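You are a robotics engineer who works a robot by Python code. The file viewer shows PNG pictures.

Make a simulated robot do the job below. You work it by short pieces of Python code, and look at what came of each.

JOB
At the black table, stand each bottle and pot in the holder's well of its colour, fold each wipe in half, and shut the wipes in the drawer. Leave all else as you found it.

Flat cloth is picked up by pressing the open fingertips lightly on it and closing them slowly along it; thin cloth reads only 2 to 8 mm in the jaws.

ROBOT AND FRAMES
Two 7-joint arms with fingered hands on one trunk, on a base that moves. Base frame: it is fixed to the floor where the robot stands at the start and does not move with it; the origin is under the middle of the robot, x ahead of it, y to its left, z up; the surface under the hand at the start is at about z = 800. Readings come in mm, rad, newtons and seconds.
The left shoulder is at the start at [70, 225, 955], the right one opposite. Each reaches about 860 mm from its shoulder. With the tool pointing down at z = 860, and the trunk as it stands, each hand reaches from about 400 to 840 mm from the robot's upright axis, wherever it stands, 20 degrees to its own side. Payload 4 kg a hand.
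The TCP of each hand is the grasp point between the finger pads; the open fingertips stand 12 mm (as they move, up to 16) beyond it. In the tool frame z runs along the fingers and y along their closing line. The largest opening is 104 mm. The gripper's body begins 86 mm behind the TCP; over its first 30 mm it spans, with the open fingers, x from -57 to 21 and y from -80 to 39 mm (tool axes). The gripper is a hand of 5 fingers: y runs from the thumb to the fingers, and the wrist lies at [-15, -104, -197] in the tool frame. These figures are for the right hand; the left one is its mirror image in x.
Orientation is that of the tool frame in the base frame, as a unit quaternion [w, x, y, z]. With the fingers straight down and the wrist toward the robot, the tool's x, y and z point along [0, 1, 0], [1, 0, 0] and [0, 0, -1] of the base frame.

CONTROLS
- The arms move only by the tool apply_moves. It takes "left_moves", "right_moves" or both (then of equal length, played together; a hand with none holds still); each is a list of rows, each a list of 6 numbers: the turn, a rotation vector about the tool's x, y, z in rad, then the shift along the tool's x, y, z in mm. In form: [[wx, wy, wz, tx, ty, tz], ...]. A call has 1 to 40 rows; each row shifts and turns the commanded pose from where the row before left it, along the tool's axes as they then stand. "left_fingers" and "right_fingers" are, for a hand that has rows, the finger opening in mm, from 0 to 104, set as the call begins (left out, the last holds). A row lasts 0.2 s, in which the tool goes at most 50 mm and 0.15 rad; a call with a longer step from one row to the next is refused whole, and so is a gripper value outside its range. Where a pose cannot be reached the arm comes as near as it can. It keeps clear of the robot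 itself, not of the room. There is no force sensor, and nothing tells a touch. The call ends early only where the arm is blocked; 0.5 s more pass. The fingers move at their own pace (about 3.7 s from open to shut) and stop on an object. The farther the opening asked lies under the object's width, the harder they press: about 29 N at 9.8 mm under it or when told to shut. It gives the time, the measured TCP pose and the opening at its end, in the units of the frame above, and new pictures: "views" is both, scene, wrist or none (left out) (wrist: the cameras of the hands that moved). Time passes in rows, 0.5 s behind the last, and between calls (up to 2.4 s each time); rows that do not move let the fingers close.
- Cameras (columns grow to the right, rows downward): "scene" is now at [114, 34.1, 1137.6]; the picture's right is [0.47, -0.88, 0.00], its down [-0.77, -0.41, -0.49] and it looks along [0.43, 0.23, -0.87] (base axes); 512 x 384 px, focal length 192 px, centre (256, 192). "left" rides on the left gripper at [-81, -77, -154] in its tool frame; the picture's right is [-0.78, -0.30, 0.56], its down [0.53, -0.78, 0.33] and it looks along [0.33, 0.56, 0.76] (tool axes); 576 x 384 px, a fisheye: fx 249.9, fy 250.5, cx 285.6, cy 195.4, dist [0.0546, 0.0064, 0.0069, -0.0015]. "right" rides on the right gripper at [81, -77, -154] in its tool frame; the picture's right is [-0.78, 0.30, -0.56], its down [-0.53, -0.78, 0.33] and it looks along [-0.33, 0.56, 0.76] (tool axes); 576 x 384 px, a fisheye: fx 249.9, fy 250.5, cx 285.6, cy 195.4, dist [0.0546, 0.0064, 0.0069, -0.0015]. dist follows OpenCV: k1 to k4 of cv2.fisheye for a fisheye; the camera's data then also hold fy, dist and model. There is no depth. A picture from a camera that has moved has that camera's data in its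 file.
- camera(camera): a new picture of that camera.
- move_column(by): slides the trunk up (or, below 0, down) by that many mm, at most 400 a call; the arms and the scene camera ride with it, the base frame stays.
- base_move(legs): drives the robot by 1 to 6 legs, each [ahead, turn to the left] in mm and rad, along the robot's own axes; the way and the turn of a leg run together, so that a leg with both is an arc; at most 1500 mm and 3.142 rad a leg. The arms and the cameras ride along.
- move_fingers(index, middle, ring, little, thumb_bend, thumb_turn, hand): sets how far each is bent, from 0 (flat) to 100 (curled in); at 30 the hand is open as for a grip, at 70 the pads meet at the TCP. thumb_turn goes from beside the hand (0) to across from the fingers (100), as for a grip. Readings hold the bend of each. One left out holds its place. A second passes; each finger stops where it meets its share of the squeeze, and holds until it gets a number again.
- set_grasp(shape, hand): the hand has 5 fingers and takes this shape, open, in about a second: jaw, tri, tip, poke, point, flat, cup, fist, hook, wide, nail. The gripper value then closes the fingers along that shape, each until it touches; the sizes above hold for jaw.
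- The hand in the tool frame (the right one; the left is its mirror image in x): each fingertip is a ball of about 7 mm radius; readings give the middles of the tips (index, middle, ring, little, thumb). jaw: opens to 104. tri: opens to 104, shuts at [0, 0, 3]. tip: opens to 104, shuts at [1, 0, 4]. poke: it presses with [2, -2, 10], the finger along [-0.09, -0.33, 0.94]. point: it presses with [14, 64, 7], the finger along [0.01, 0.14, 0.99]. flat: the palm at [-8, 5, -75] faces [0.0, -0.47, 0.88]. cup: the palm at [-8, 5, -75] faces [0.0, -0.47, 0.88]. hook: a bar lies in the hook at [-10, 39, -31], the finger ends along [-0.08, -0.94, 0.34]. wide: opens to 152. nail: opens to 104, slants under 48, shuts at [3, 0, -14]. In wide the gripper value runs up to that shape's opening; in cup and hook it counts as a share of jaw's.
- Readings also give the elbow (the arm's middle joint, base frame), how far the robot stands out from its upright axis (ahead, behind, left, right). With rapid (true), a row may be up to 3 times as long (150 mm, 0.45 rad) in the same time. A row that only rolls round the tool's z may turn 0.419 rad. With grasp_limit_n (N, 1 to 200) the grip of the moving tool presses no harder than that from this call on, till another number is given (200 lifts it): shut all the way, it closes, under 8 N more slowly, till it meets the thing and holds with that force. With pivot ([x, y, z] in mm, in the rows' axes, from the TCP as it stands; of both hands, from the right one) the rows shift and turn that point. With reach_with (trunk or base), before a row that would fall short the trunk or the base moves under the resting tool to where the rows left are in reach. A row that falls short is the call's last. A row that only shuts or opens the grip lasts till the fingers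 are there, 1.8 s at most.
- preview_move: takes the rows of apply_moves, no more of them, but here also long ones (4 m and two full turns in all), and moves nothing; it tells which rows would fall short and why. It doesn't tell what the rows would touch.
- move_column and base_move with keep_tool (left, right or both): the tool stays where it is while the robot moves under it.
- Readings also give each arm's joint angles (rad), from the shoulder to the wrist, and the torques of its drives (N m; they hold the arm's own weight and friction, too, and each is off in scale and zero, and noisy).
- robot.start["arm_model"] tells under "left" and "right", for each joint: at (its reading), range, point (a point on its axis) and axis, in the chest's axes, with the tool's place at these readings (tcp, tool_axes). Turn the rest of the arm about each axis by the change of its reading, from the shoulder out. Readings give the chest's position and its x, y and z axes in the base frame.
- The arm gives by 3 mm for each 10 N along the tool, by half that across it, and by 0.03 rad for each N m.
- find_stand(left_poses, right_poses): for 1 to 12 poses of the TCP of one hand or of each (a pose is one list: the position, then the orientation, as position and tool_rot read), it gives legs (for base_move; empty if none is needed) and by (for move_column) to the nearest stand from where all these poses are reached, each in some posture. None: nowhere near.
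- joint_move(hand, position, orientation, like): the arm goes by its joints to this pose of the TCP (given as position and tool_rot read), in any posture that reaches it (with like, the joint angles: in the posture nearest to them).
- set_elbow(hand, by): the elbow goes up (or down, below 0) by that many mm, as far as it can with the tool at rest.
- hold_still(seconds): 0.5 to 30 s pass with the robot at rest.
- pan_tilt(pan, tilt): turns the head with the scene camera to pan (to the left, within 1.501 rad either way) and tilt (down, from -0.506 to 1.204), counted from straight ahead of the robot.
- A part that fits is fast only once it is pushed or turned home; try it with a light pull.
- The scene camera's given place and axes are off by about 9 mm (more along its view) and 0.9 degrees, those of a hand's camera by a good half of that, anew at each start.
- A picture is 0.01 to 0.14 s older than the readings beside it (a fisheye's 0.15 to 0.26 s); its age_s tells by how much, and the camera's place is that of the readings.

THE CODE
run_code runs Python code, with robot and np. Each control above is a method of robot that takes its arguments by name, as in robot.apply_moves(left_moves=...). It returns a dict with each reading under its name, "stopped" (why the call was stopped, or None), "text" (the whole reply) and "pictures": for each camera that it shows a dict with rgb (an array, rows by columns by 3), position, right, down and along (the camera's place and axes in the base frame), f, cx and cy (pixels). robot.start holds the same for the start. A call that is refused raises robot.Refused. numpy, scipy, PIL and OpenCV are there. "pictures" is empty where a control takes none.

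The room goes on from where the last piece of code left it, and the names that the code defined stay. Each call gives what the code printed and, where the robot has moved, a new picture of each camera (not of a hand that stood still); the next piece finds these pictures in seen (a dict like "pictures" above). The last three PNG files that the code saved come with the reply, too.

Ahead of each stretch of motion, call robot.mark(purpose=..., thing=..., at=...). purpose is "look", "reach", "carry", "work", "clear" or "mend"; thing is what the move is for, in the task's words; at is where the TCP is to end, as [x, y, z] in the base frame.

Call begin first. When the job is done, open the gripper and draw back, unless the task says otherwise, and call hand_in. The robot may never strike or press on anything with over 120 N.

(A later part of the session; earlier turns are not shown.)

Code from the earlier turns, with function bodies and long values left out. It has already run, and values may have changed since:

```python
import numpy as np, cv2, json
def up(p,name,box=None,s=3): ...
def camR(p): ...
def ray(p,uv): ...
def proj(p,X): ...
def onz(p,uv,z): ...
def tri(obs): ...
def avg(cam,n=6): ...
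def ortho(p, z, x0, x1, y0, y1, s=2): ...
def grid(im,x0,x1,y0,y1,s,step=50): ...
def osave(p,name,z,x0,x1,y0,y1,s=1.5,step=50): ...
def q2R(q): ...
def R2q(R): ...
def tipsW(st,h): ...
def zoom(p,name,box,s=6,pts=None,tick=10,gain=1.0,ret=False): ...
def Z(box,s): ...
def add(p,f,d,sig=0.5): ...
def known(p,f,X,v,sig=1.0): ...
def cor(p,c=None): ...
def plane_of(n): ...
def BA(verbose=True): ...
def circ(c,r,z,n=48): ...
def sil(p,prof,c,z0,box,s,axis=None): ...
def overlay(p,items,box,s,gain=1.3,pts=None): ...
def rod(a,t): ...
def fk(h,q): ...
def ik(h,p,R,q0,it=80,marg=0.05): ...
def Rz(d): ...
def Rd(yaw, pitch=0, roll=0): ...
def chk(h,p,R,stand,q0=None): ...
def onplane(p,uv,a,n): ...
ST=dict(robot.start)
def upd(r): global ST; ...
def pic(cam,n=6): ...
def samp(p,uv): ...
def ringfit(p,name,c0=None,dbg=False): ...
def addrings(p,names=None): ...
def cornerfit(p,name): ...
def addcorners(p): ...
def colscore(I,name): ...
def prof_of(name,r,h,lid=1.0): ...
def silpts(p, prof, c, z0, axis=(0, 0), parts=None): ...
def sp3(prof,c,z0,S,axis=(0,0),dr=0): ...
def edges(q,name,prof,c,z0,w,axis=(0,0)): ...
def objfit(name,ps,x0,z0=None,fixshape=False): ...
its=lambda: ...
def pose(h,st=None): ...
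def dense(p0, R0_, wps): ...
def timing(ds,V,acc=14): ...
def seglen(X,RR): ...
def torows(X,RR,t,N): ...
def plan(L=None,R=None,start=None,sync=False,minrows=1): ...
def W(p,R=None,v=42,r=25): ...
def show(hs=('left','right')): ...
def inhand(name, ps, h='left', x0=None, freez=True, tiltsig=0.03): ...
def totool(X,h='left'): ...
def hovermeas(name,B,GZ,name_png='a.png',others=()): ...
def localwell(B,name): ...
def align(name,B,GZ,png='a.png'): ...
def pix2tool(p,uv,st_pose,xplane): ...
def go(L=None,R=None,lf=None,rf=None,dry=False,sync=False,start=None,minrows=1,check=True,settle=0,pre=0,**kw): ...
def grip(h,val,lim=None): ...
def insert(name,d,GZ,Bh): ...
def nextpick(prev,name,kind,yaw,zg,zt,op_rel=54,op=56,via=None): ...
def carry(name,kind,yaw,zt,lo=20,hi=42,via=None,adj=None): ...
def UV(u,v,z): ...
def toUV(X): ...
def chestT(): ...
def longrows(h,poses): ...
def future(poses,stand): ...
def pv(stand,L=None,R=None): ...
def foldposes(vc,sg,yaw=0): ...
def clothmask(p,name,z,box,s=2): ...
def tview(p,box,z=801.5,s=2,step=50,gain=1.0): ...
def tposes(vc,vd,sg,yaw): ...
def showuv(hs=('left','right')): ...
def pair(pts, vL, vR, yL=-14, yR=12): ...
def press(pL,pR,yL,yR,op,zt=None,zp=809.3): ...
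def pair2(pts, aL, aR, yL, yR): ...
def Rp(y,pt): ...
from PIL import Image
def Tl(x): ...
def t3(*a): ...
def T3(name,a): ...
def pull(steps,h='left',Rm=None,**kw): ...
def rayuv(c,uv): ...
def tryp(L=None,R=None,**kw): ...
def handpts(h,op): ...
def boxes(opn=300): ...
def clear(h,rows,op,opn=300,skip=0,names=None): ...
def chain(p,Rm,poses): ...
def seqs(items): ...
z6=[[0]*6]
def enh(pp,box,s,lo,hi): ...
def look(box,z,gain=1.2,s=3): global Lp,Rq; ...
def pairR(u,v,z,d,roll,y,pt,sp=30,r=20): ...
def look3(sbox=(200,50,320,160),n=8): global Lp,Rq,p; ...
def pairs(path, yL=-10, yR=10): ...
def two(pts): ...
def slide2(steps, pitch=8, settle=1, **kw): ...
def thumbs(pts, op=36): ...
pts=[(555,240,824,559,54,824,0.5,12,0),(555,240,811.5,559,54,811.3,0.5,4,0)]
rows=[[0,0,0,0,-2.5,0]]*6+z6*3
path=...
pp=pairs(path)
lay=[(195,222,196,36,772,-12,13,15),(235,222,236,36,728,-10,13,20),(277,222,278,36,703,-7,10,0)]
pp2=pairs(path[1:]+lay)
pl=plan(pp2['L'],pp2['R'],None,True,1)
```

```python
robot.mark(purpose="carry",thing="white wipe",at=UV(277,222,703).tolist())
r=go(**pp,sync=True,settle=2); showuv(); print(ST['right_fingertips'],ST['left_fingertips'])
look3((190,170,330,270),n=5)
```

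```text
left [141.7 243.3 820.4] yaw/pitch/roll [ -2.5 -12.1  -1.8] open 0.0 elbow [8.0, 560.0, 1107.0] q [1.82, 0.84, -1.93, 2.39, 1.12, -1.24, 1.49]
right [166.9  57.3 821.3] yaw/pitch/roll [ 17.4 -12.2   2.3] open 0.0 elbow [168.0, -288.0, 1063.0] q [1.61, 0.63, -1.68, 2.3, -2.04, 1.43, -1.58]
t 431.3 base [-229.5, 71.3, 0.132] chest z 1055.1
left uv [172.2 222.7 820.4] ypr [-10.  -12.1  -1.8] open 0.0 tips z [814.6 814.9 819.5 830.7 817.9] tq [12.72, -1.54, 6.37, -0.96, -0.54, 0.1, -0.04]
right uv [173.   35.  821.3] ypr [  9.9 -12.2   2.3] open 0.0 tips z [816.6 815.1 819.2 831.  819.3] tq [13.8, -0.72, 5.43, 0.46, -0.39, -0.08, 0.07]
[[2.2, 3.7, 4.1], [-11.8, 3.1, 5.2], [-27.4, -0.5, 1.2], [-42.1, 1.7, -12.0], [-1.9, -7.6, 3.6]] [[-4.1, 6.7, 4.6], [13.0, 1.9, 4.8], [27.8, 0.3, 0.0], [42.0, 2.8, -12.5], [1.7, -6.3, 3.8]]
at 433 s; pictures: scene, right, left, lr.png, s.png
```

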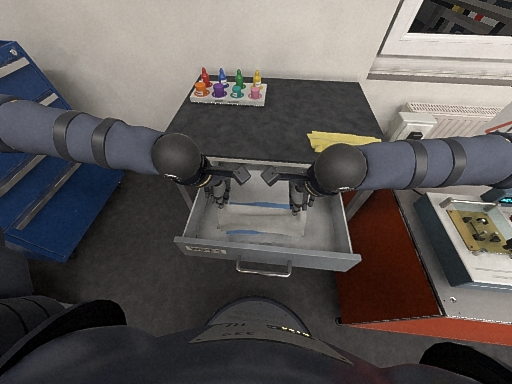

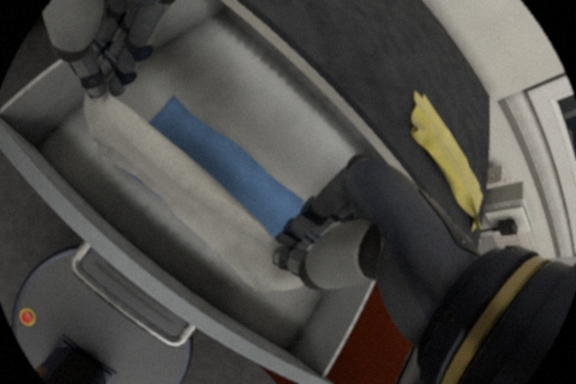

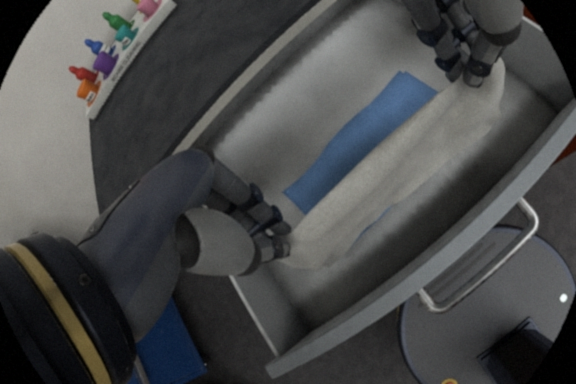

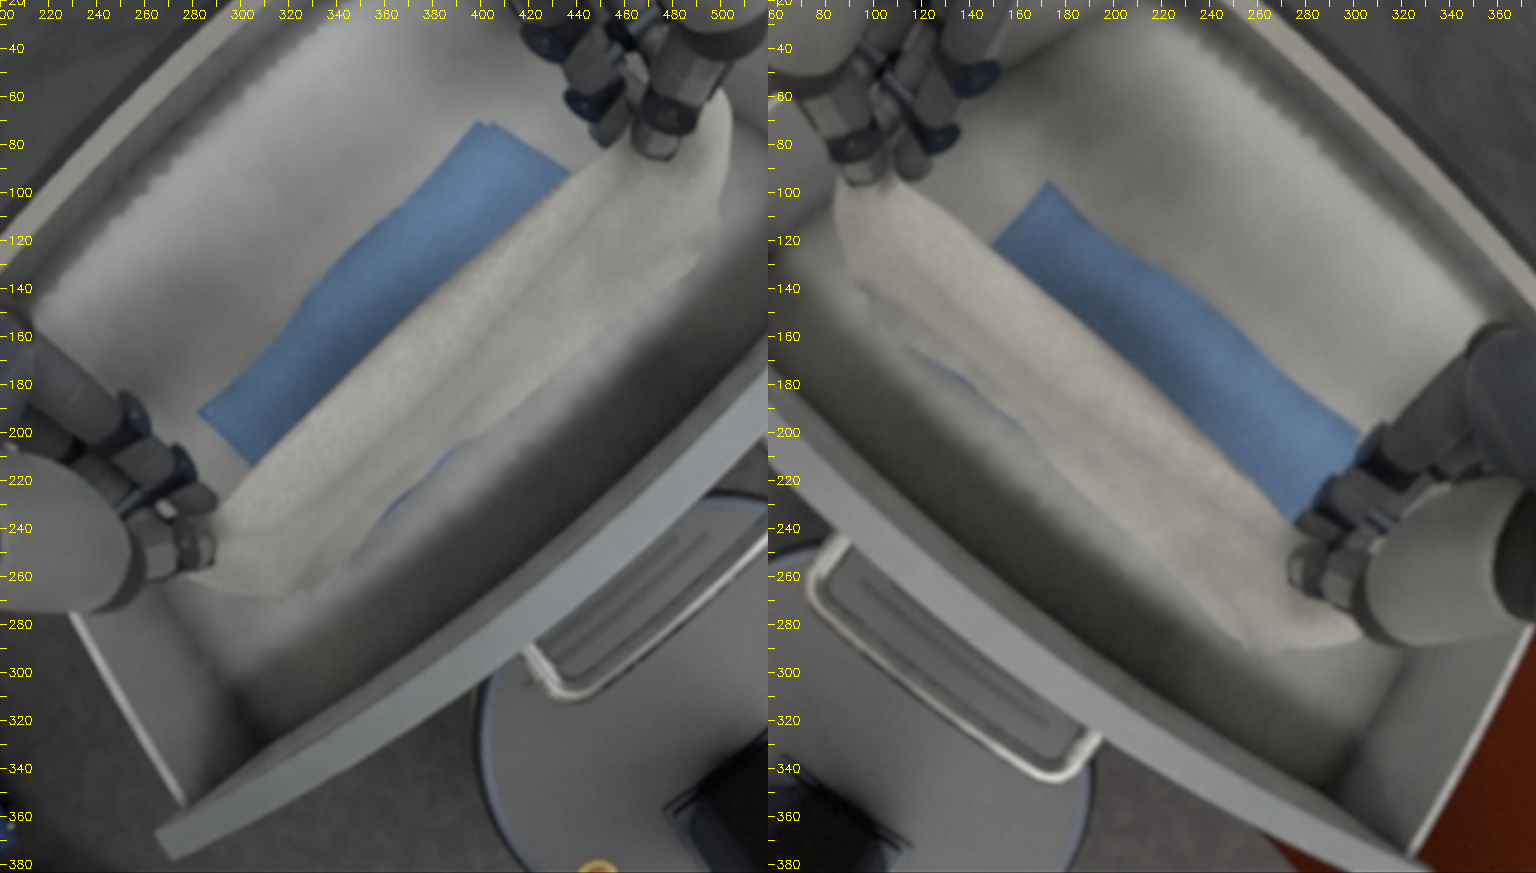

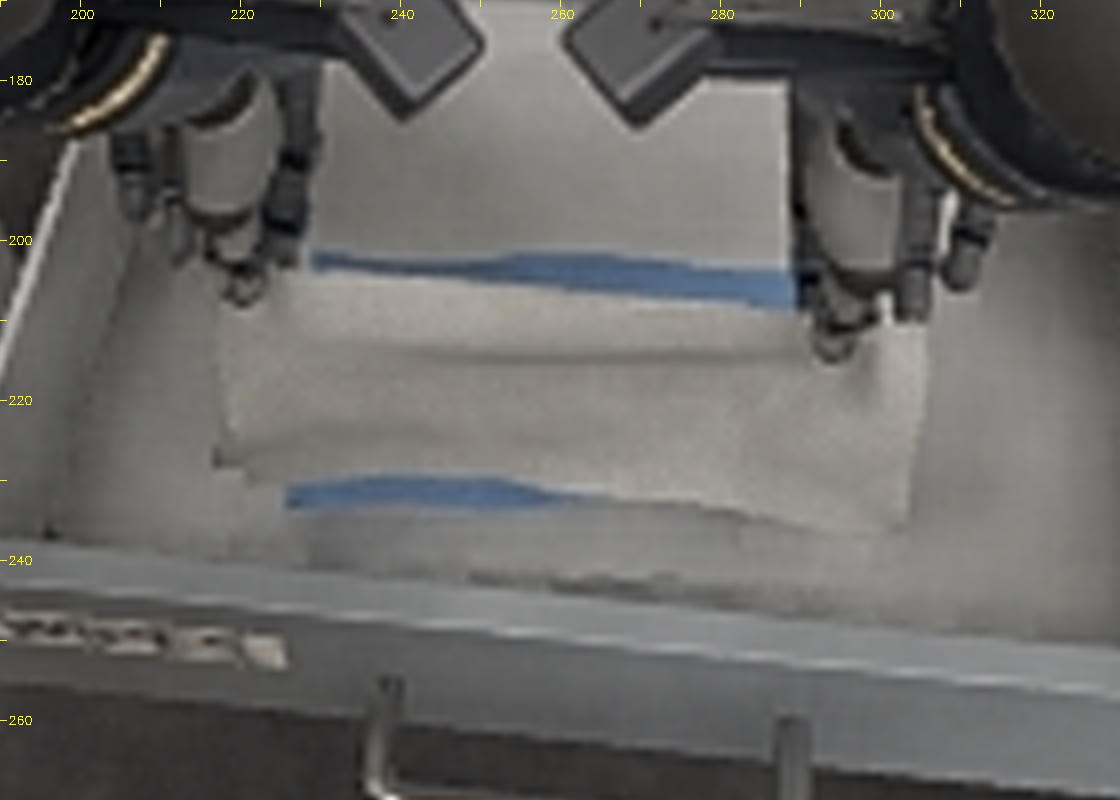

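```python
lay=[(204,222,205,36,795,-12,13,15),(244,222,245,36,748,-11,13,20),(272,222,273,36,717,-10,11,12),(296,222,297,36,702,-8,8,0)]
pp=pairs(lay); print(tryp(pp['L'],pp['R'],sync=True))
pl=plan(pp['L'],pp['R'],None,True,1)
for h in pl: print(clear(h,pl[h][0],0),clear(h,pl[h][0],36))
r=go(**pp,sync=True,settle=2); showuv()
look((130,380,-60,330),681,gain=1.3)
p=pic('scene',6); zoom(p,'s.png',(190,170,330,260),s=8,gain=1.1)
```

```text
(16, 'every row is in reach')
{'floor': (15.3, 15, [28.0, 8.0, 4.0]), 'table': (18.4, 15, [45.0, 28.0, -90.0])} {'floor': (12.8, 15, [28.0, 26.0, 4.0]), 'table': (18.4, 15, [45.0, 28.0, -90.0])}
{'floor': (15.3, 15, [-28.0, 8.0, 4.0]), 'table': (17.4, 15, [-45.0, 28.0, -90.0])} {'floor': (12.8, 15, [-28.0, 26.0, 4.0]), 'table': (17.4, 15, [-45.0, 28.0, -90.0])}
left [265.  258.2 701.7] yaw/pitch/roll [-2.7 -7.8 -1.4] open 0.0 elbow [51.0, 526.0, 1043.0] q [1.57, 0.68, -2.03, 1.9, 0.86, -0.94, 1.37]
right [290.7  75.2 701.4] yaw/pitch/roll [17.9 -7.7  1.5] open 0.0 elbow [174.0, -261.0, 1000.0] q [1.4, 0.54, -1.82, 1.83, -2.31, 1.11, -1.78]
t 438.9 base [-229.5, 71.3, 0.132] chest z 1052.9
left uv [296.4 221.4 701.7] ypr [-10.2  -7.8  -1.4] open 0.0 tips z [696.3 696.4 701.  712.7 698.8] tq [15.83, 0.5, 7.05, 0.87, -0.7, 0.13, 0.09]
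right uv [298.   36.6 701.4] ypr [10.4 -7.7  1.5] open 0.0 tips z [696.9 695.5 699.6 712.  698.8] tq [15.97, 0.33, 5.81, 1.85, -0.58, -0.22, 0.19]
at 439 s; pictures: scene, right, left, t.png, lr.png, s.png
```

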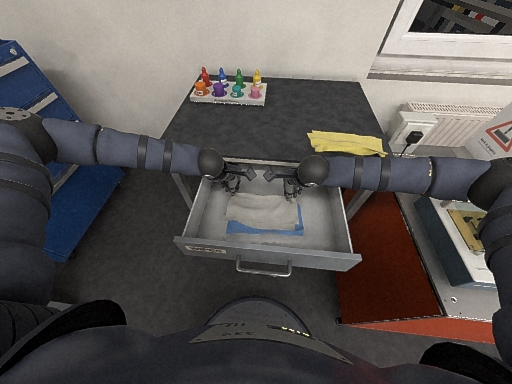

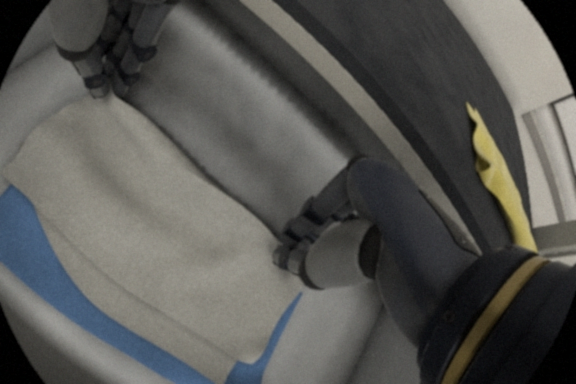

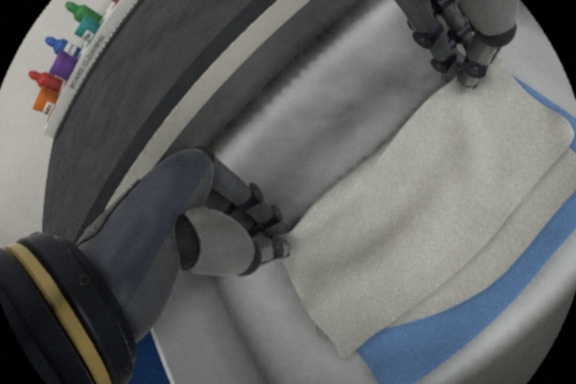

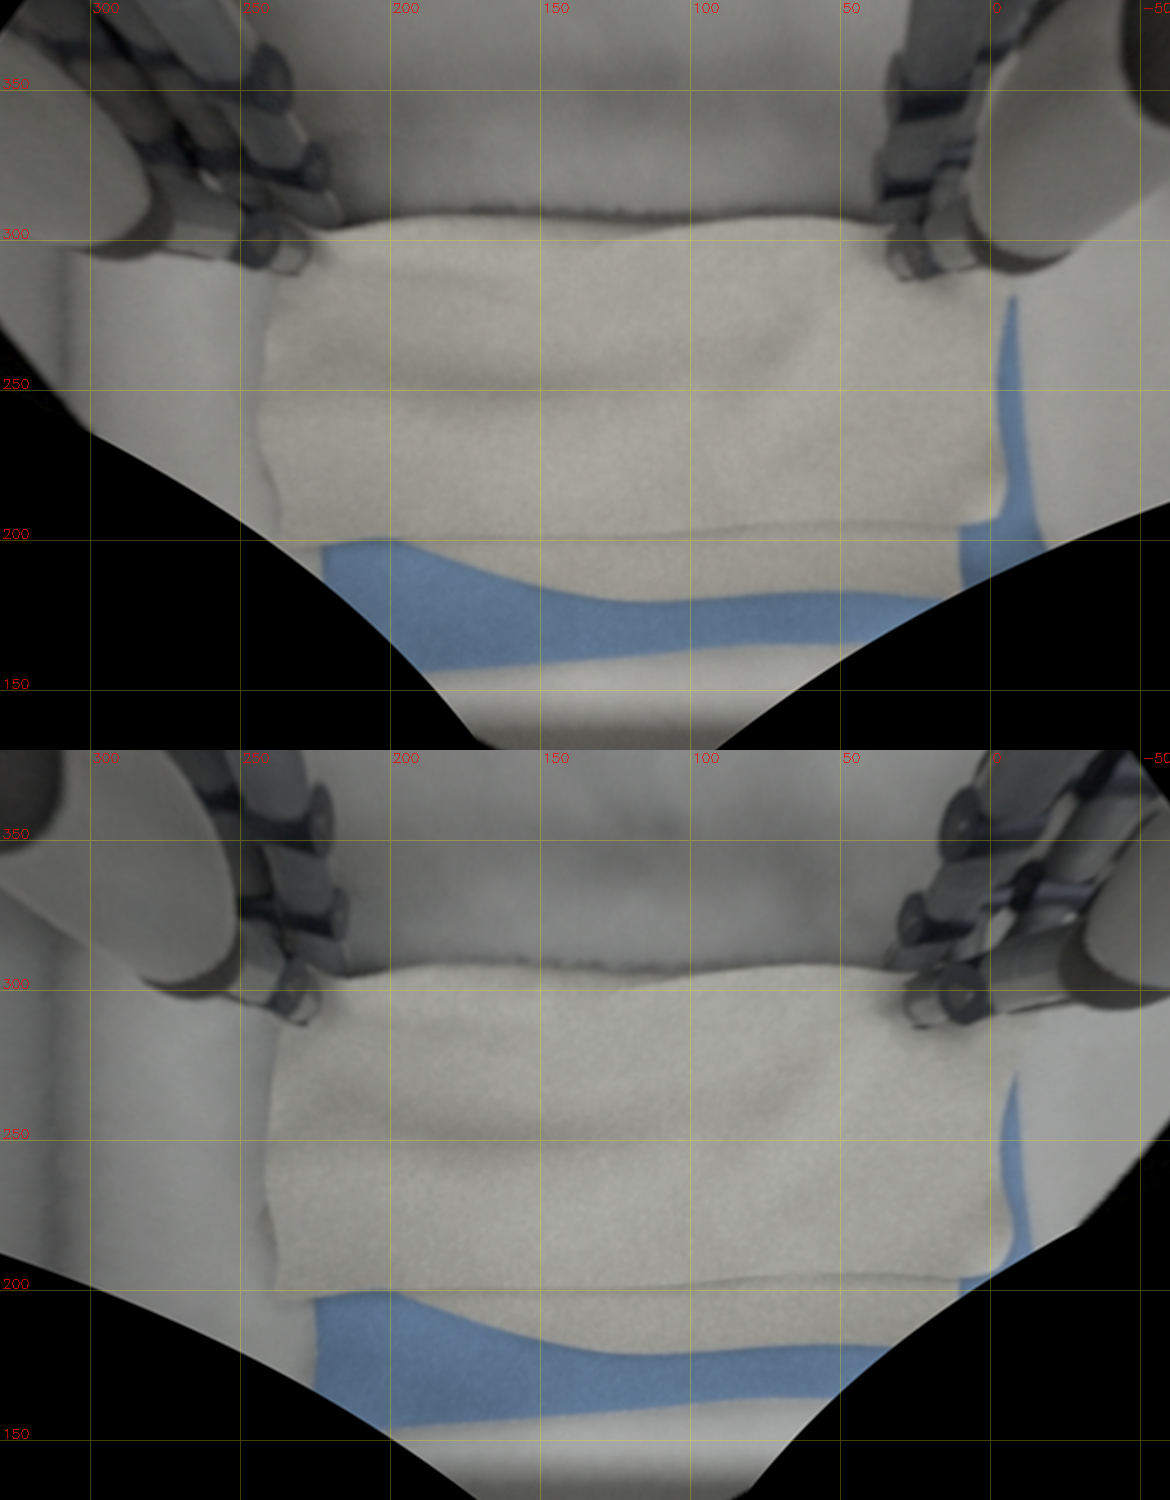

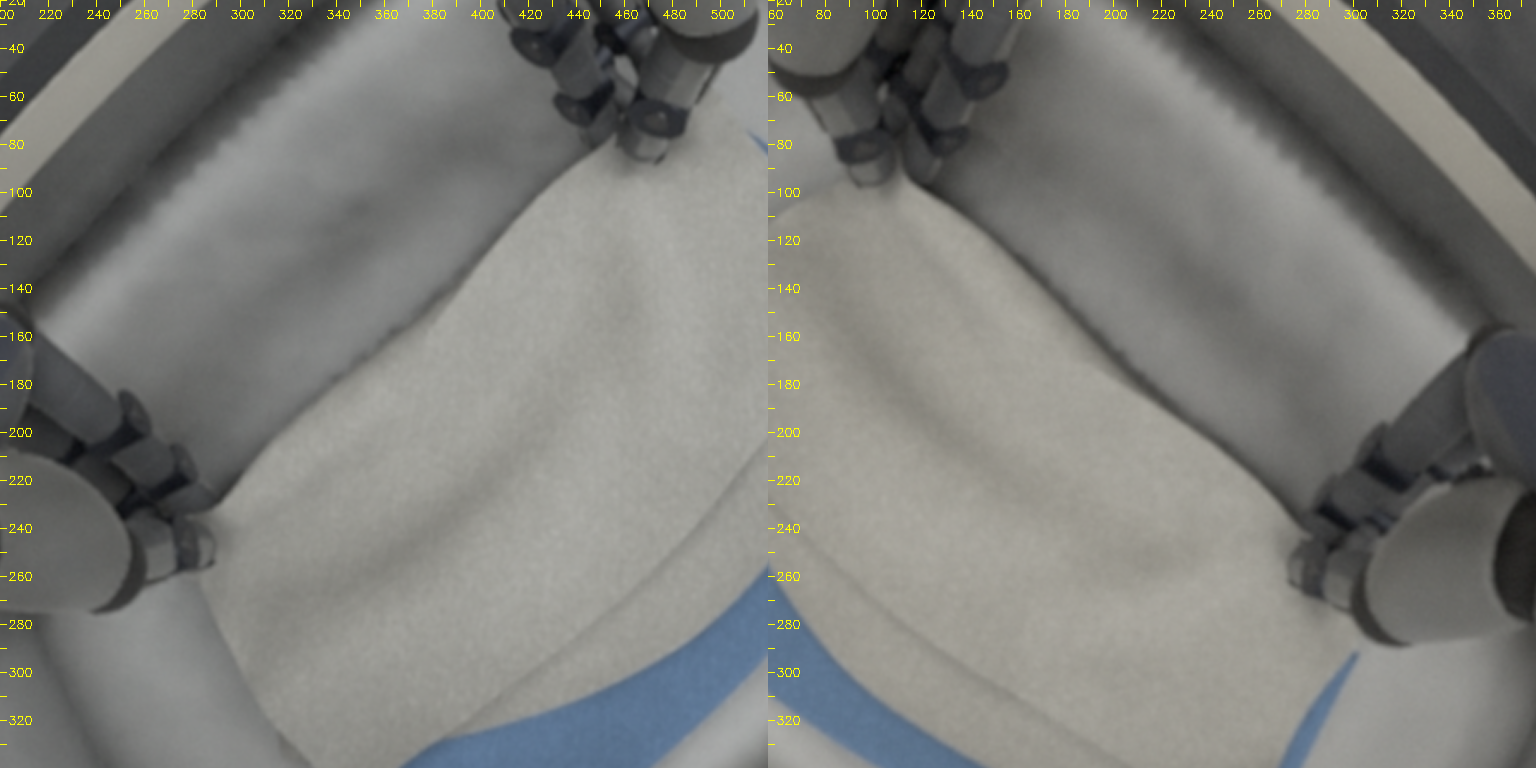

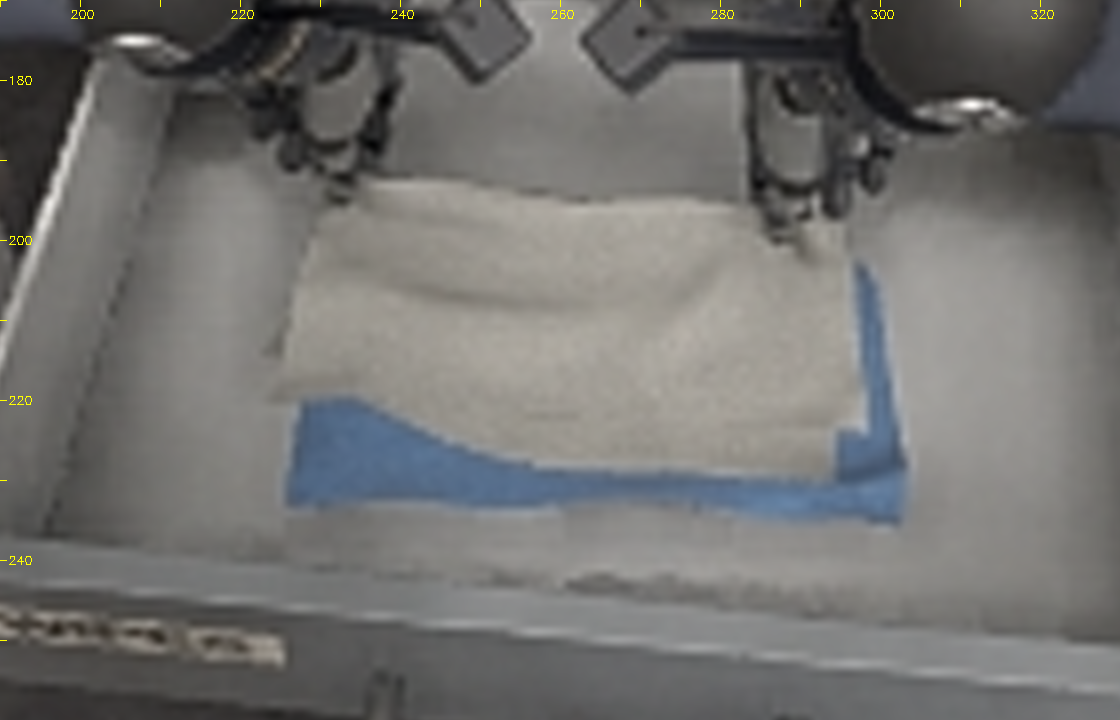

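```python
Lp=pic('left',14); Rq=pic('right',14); p=pic('scene',14)
a=enh(Lp,(260,250,480,384),5,90,170); b=enh(Rq,(0,90,150,290),4,90,175)
Image.fromarray(a).save('f1.png'); Image.fromarray(b).save('f2.png')
Image.fromarray(enh(p,(215,185,285,240),16,120,210)).save('f3.png')
```

```text
at 439 s; pictures: f1.png, f2.png, f3.png
```

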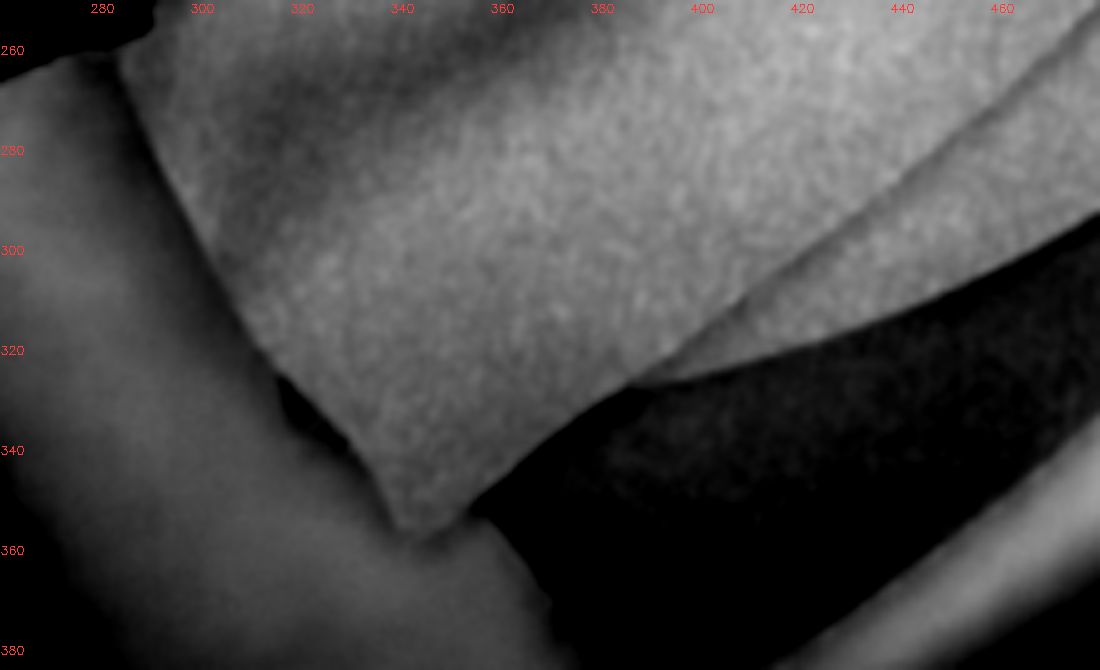

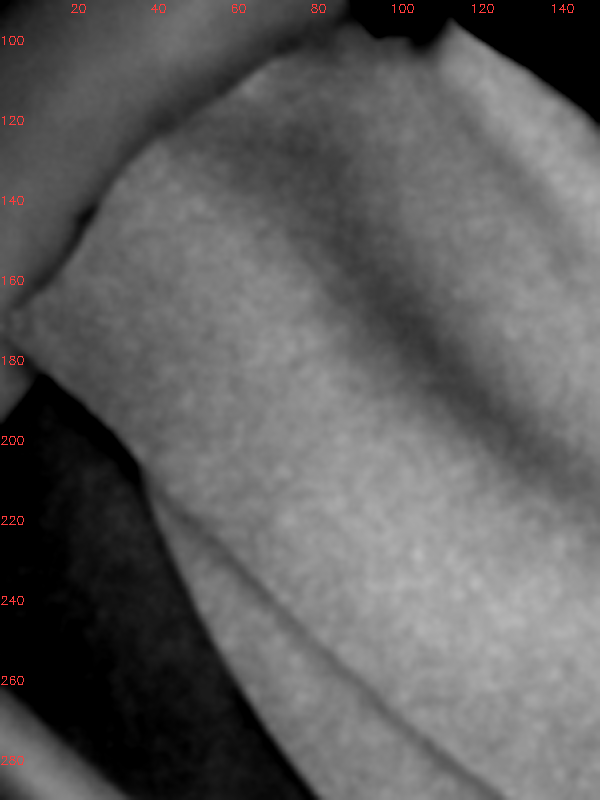

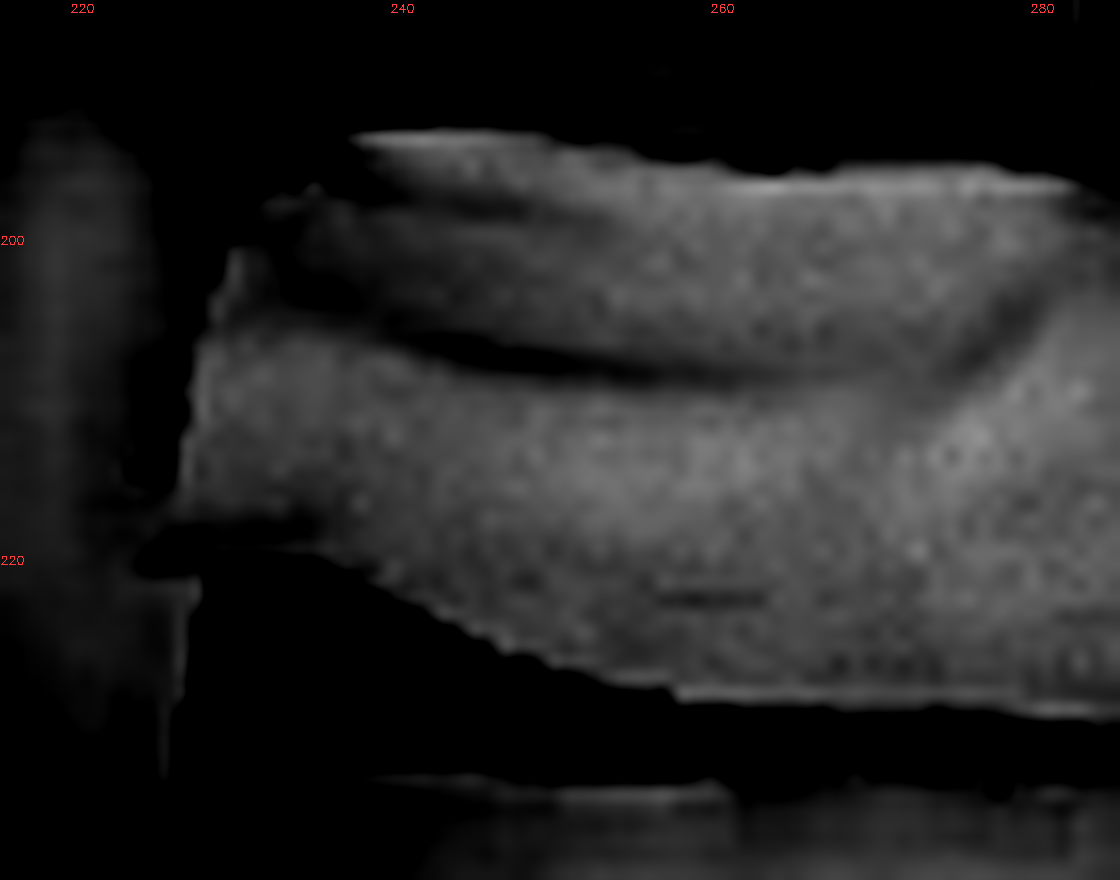

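```python
path=[(262,222,263,36,750,-8,14,20),(248,226,249,40,850,-4,24,35),(320,232,321,46,955,2,28,50),(500,238,501,52,958,8,28,30),(570,240,571,54,948,10,14,0)]
pp=pairs(path); print(tryp(pp['L'],pp['R'],sync=True))
pl=plan(pp['L'],pp['R'],None,True,1)
for h in pl: print(clear(h,pl[h][0],0))
lay=[(540,240,541,54,915,12,14,15),(490,240,491,54,860,12,15,20),(458,240,459,54,830,11,12,12),(432,240,433,54,820,10,9,0)]
pp2=pairs(path[2:]+lay); print(tryp(pp2['L'],pp2['R'],sync=True))
```

```text
(26, 'every row is in reach')
{'floor': (22.4, 0, [28.0, 8.0, 4.0]), 'table': (19.9, 0, [45.0, 48.0, -50.0])}
{'floor': (22.1, 0, [-28.0, 8.0, 4.0]), 'table': (19.0, 0, [-45.0, 48.0, -50.0])}
(37, 'every row is in reach')
at 439 s; pictures: scene
```

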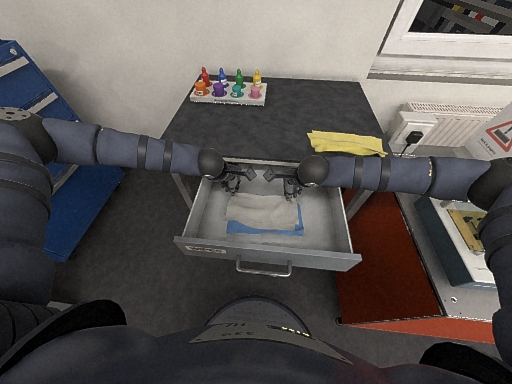

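```python
robot.mark(purpose="mend",thing="white wipe",at=UV(432,240,820).tolist())
r=go(**pp,sync=True,settle=3); showuv(); print(ST['right_fingertips'],ST['left_fingertips'])
look3((200,60,330,160),n=8)
```

```text
left [533.6 312.7 947.5] yaw/pitch/roll [-2.8  9.7  1.9] open 0.0 elbow [106.0, 436.0, 1114.0] q [1.78, 0.36, -1.76, 0.92, 1.41, -0.86, 0.5]
right [559.4 128.  947.8] yaw/pitch/roll [17.5  9.8 -1.8] open 0.0 elbow [196.0, -122.0, 1093.0] q [1.69, 0.11, -1.56, 0.75, -1.95, 0.96, -2.57]
t 444.9 base [-229.5, 71.3, 0.132] chest z 1054.2
left uv [569.9 240.4 947.5] ypr [-10.3   9.7   1.9] open 0.0 tips z [944.  943.5 948.4 961.6 942.9] tq [21.49, 0.41, 6.07, -1.69, -0.51, 0.91, 0.06]
right uv [571.3  53.9 947.8] ypr [10.   9.8 -1.8] open 0.0 tips z [944.3 943.6 947.4 961.2 943. ] tq [21.45, 0.77, 4.1, 0.53, -0.37, -0.77, 0.14]
[[2.2, 3.7, 4.1], [-11.8, 3.1, 5.2], [-27.4, -0.5, 1.2], [-42.1, 1.7, -12.0], [-1.9, -7.6, 3.6]] [[-4.1, 6.7, 4.6], [13.0, 1.9, 4.8], [27.8, 0.3, 0.0], [42.0, 2.8, -12.5], [1.8, -4.6, 3.9]]
at 447 s; pictures: scene, right, left, lr.png, s.png
```

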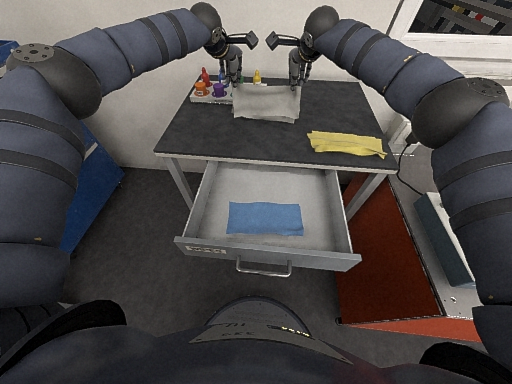

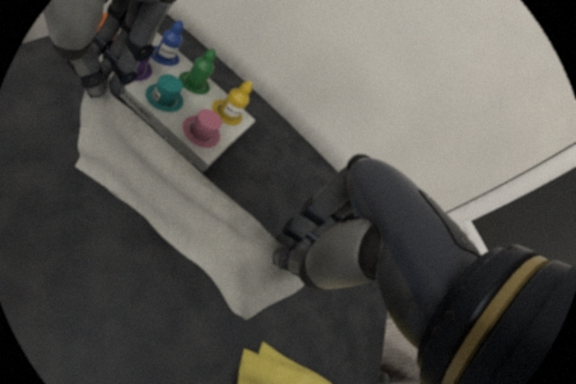

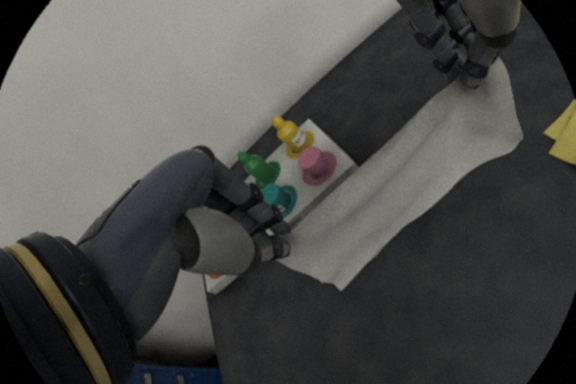

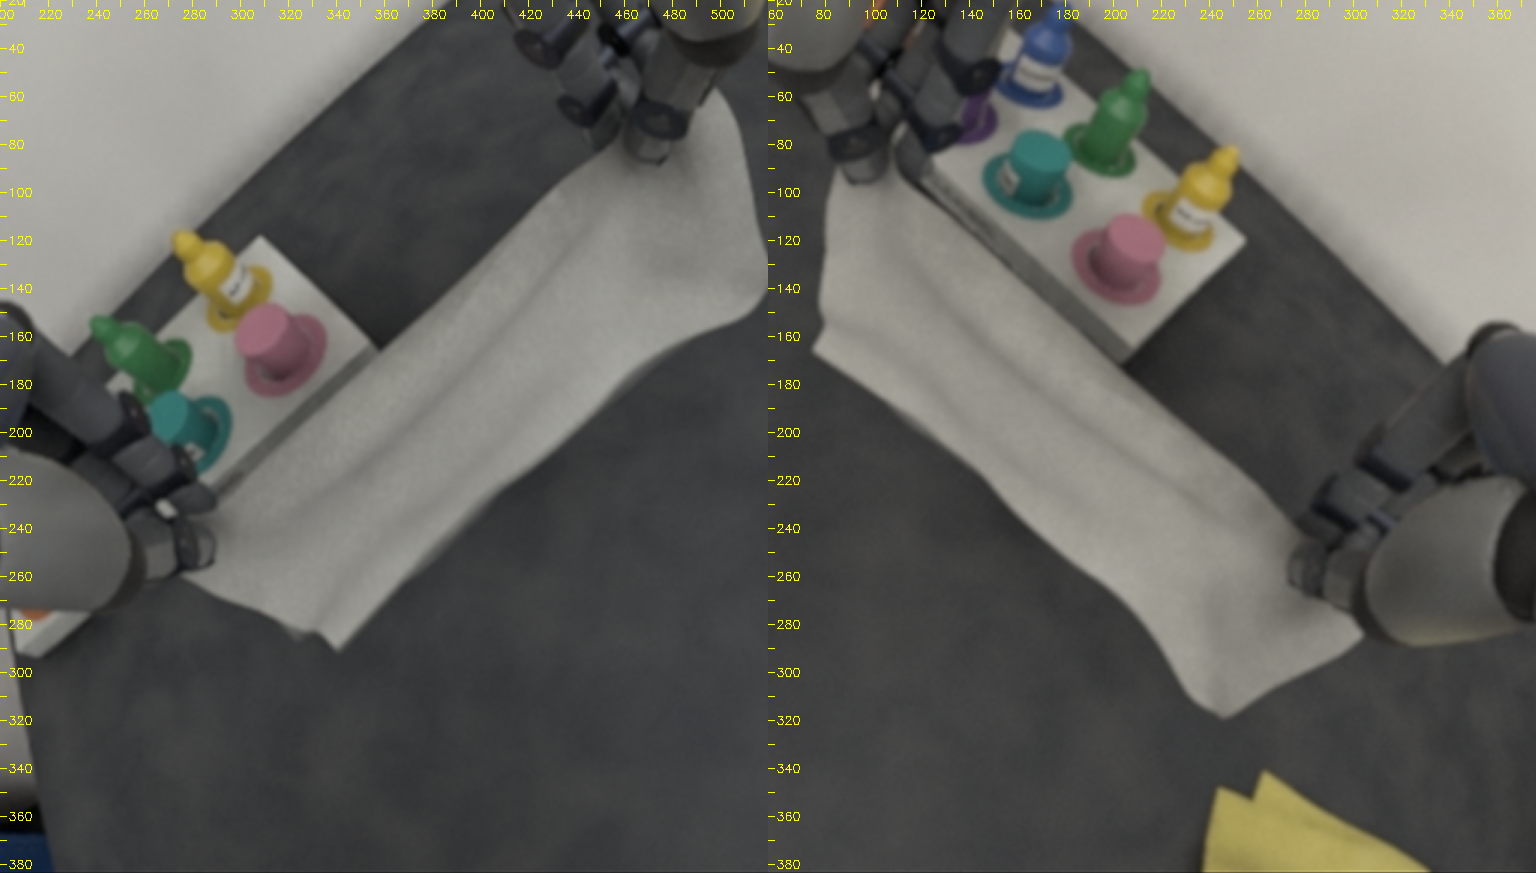

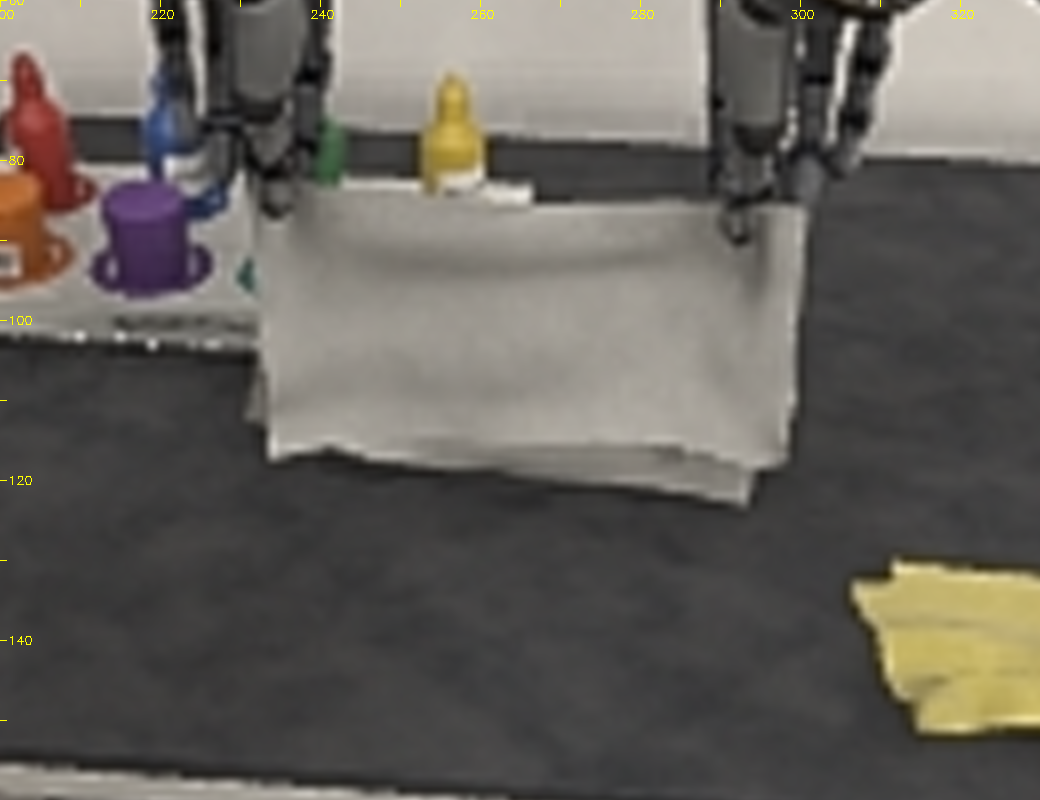

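```python
Lp=pic('left',12); Rq=pic('right',12); p=pic('scene',16)
Image.fromarray(enh(Lp,(280,240,380,310),10,40,150)).save('g1.png')
Image.fromarray(enh(p,(222,80,306,130),14,50,180)).save('g2.png')
T3('near L',[(cor(Lp),(340.5,291)),(cor(Rq),(75,166)),(cor(p),(233.8,117.5))])
T3('far L',[(cor(Lp),(322,286)),(cor(p),(231,112))])
T3('near R',[(cor(Lp),(522,138)),(cor(Rq),(246,319)),(cor(p),(298,118))])
print(toUV(np.array(p['position'])))
```

```text
near L [556.9 256.2 825.1] [[0.5, -0.3], [0.2, 0.5], [-0.3, -0.1]]
far L [568.4 267.1 839.9] [[0.6, -0.3], [-0.2, -0.1]]
near R [537.   15.5 852.8] [[-0.5, 1.1], [-0.7, 0.0], [0.5, -0.3]]
[ -88.5  104.3 1245.2]
at 448 s; pictures: g1.png, g2.png
```

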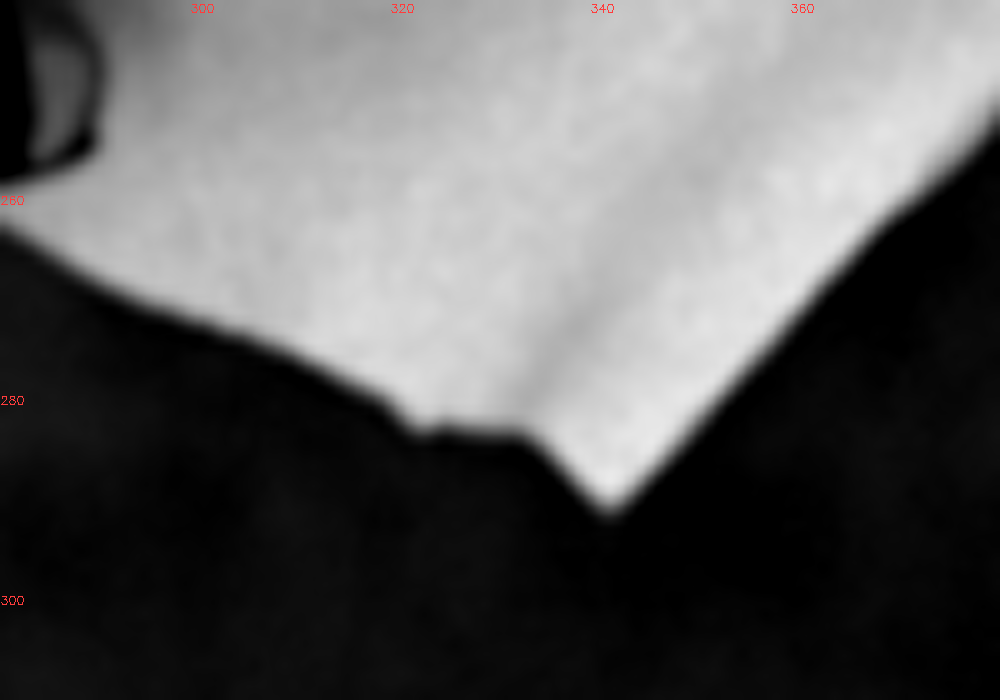

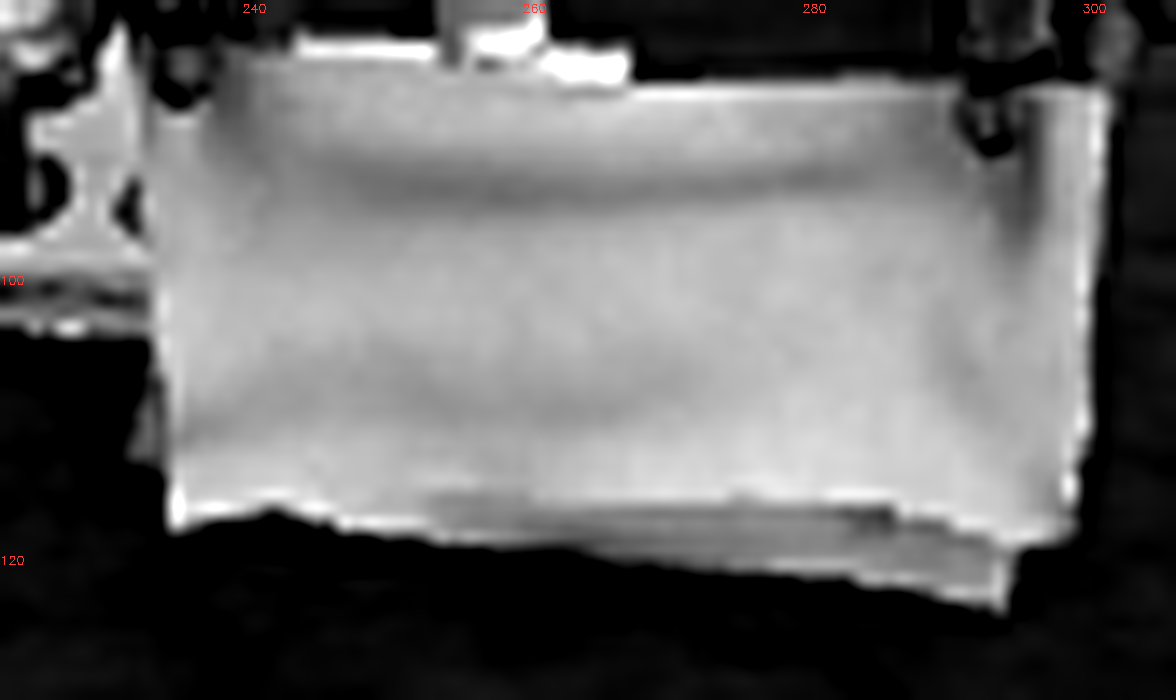

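```python
path=[(432,240,433,54,950,2,20,10),(455,240,456,54,922,-2,13,15),(497,240,498,54,868,-4,14,20),(525,240,526,54,833,-3,12,12),(548,240,549,54,819,0,9,0)]
pp=pairs(path); print(tryp(pp['L'],pp['R'],sync=True))
r=go(**pp,sync=True,settle=2); showuv(); print(ST['right_fingertips'],ST['left_fingertips'])
look((380,620,-40,320),803,gain=1.2)
p=pic('scene',6); zoom(p,'s.png',(190,90,330,180),s=8,gain=1.1)
```

```text
(22, 'every row is in reach')
left [512.9 309.8 818.8] yaw/pitch/roll [-2.5  0.2  0.2] open 0.0 elbow [117.0, 426.0, 1060.0] q [1.6, 0.32, -1.81, 0.86, 1.46, -0.82, 0.47]
right [537.1 125.3 819.5] yaw/pitch/roll [17.6 -0.  -0.2] open 0.0 elbow [197.0, -111.0, 1036.0] q [1.52, 0.08, -1.6, 0.67, -1.88, 0.93, -2.61]
t 453.1 base [-229.5, 71.3, 0.132] chest z 1053.5
left uv [548.9 240.2 818.8] ypr [-10.    0.2   0.2] open 0.0 tips z [814.2 814.  818.9 831.4 814.9] tq [21.72, -0.2, 5.55, -1.65, -0.43, 0.76, 0.0]
right uv [548.9  54.1 819.5] ypr [10.1 -0.  -0.2] open 0.0 tips z [815.4 814.3 818.4 831.6 815.9] tq [21.89, -0.61, 3.46, -0.06, -0.38, -0.56, 0.13]
[[2.2, 3.7, 4.1], [-11.8, 3.1, 5.2], [-27.4, -0.5, 1.2], [-42.1, 1.7, -12.0], [-1.9, -7.6, 3.6]] [[-4.1, 8.2, 4.6], [13.0, 1.9, 4.8], [27.8, 0.3, 0.0], [42.0, 2.8, -12.5], [1.8, -4.6, 3.9]]
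at 453 s; pictures: scene, right, left, t.png, lr.png, s.png
```

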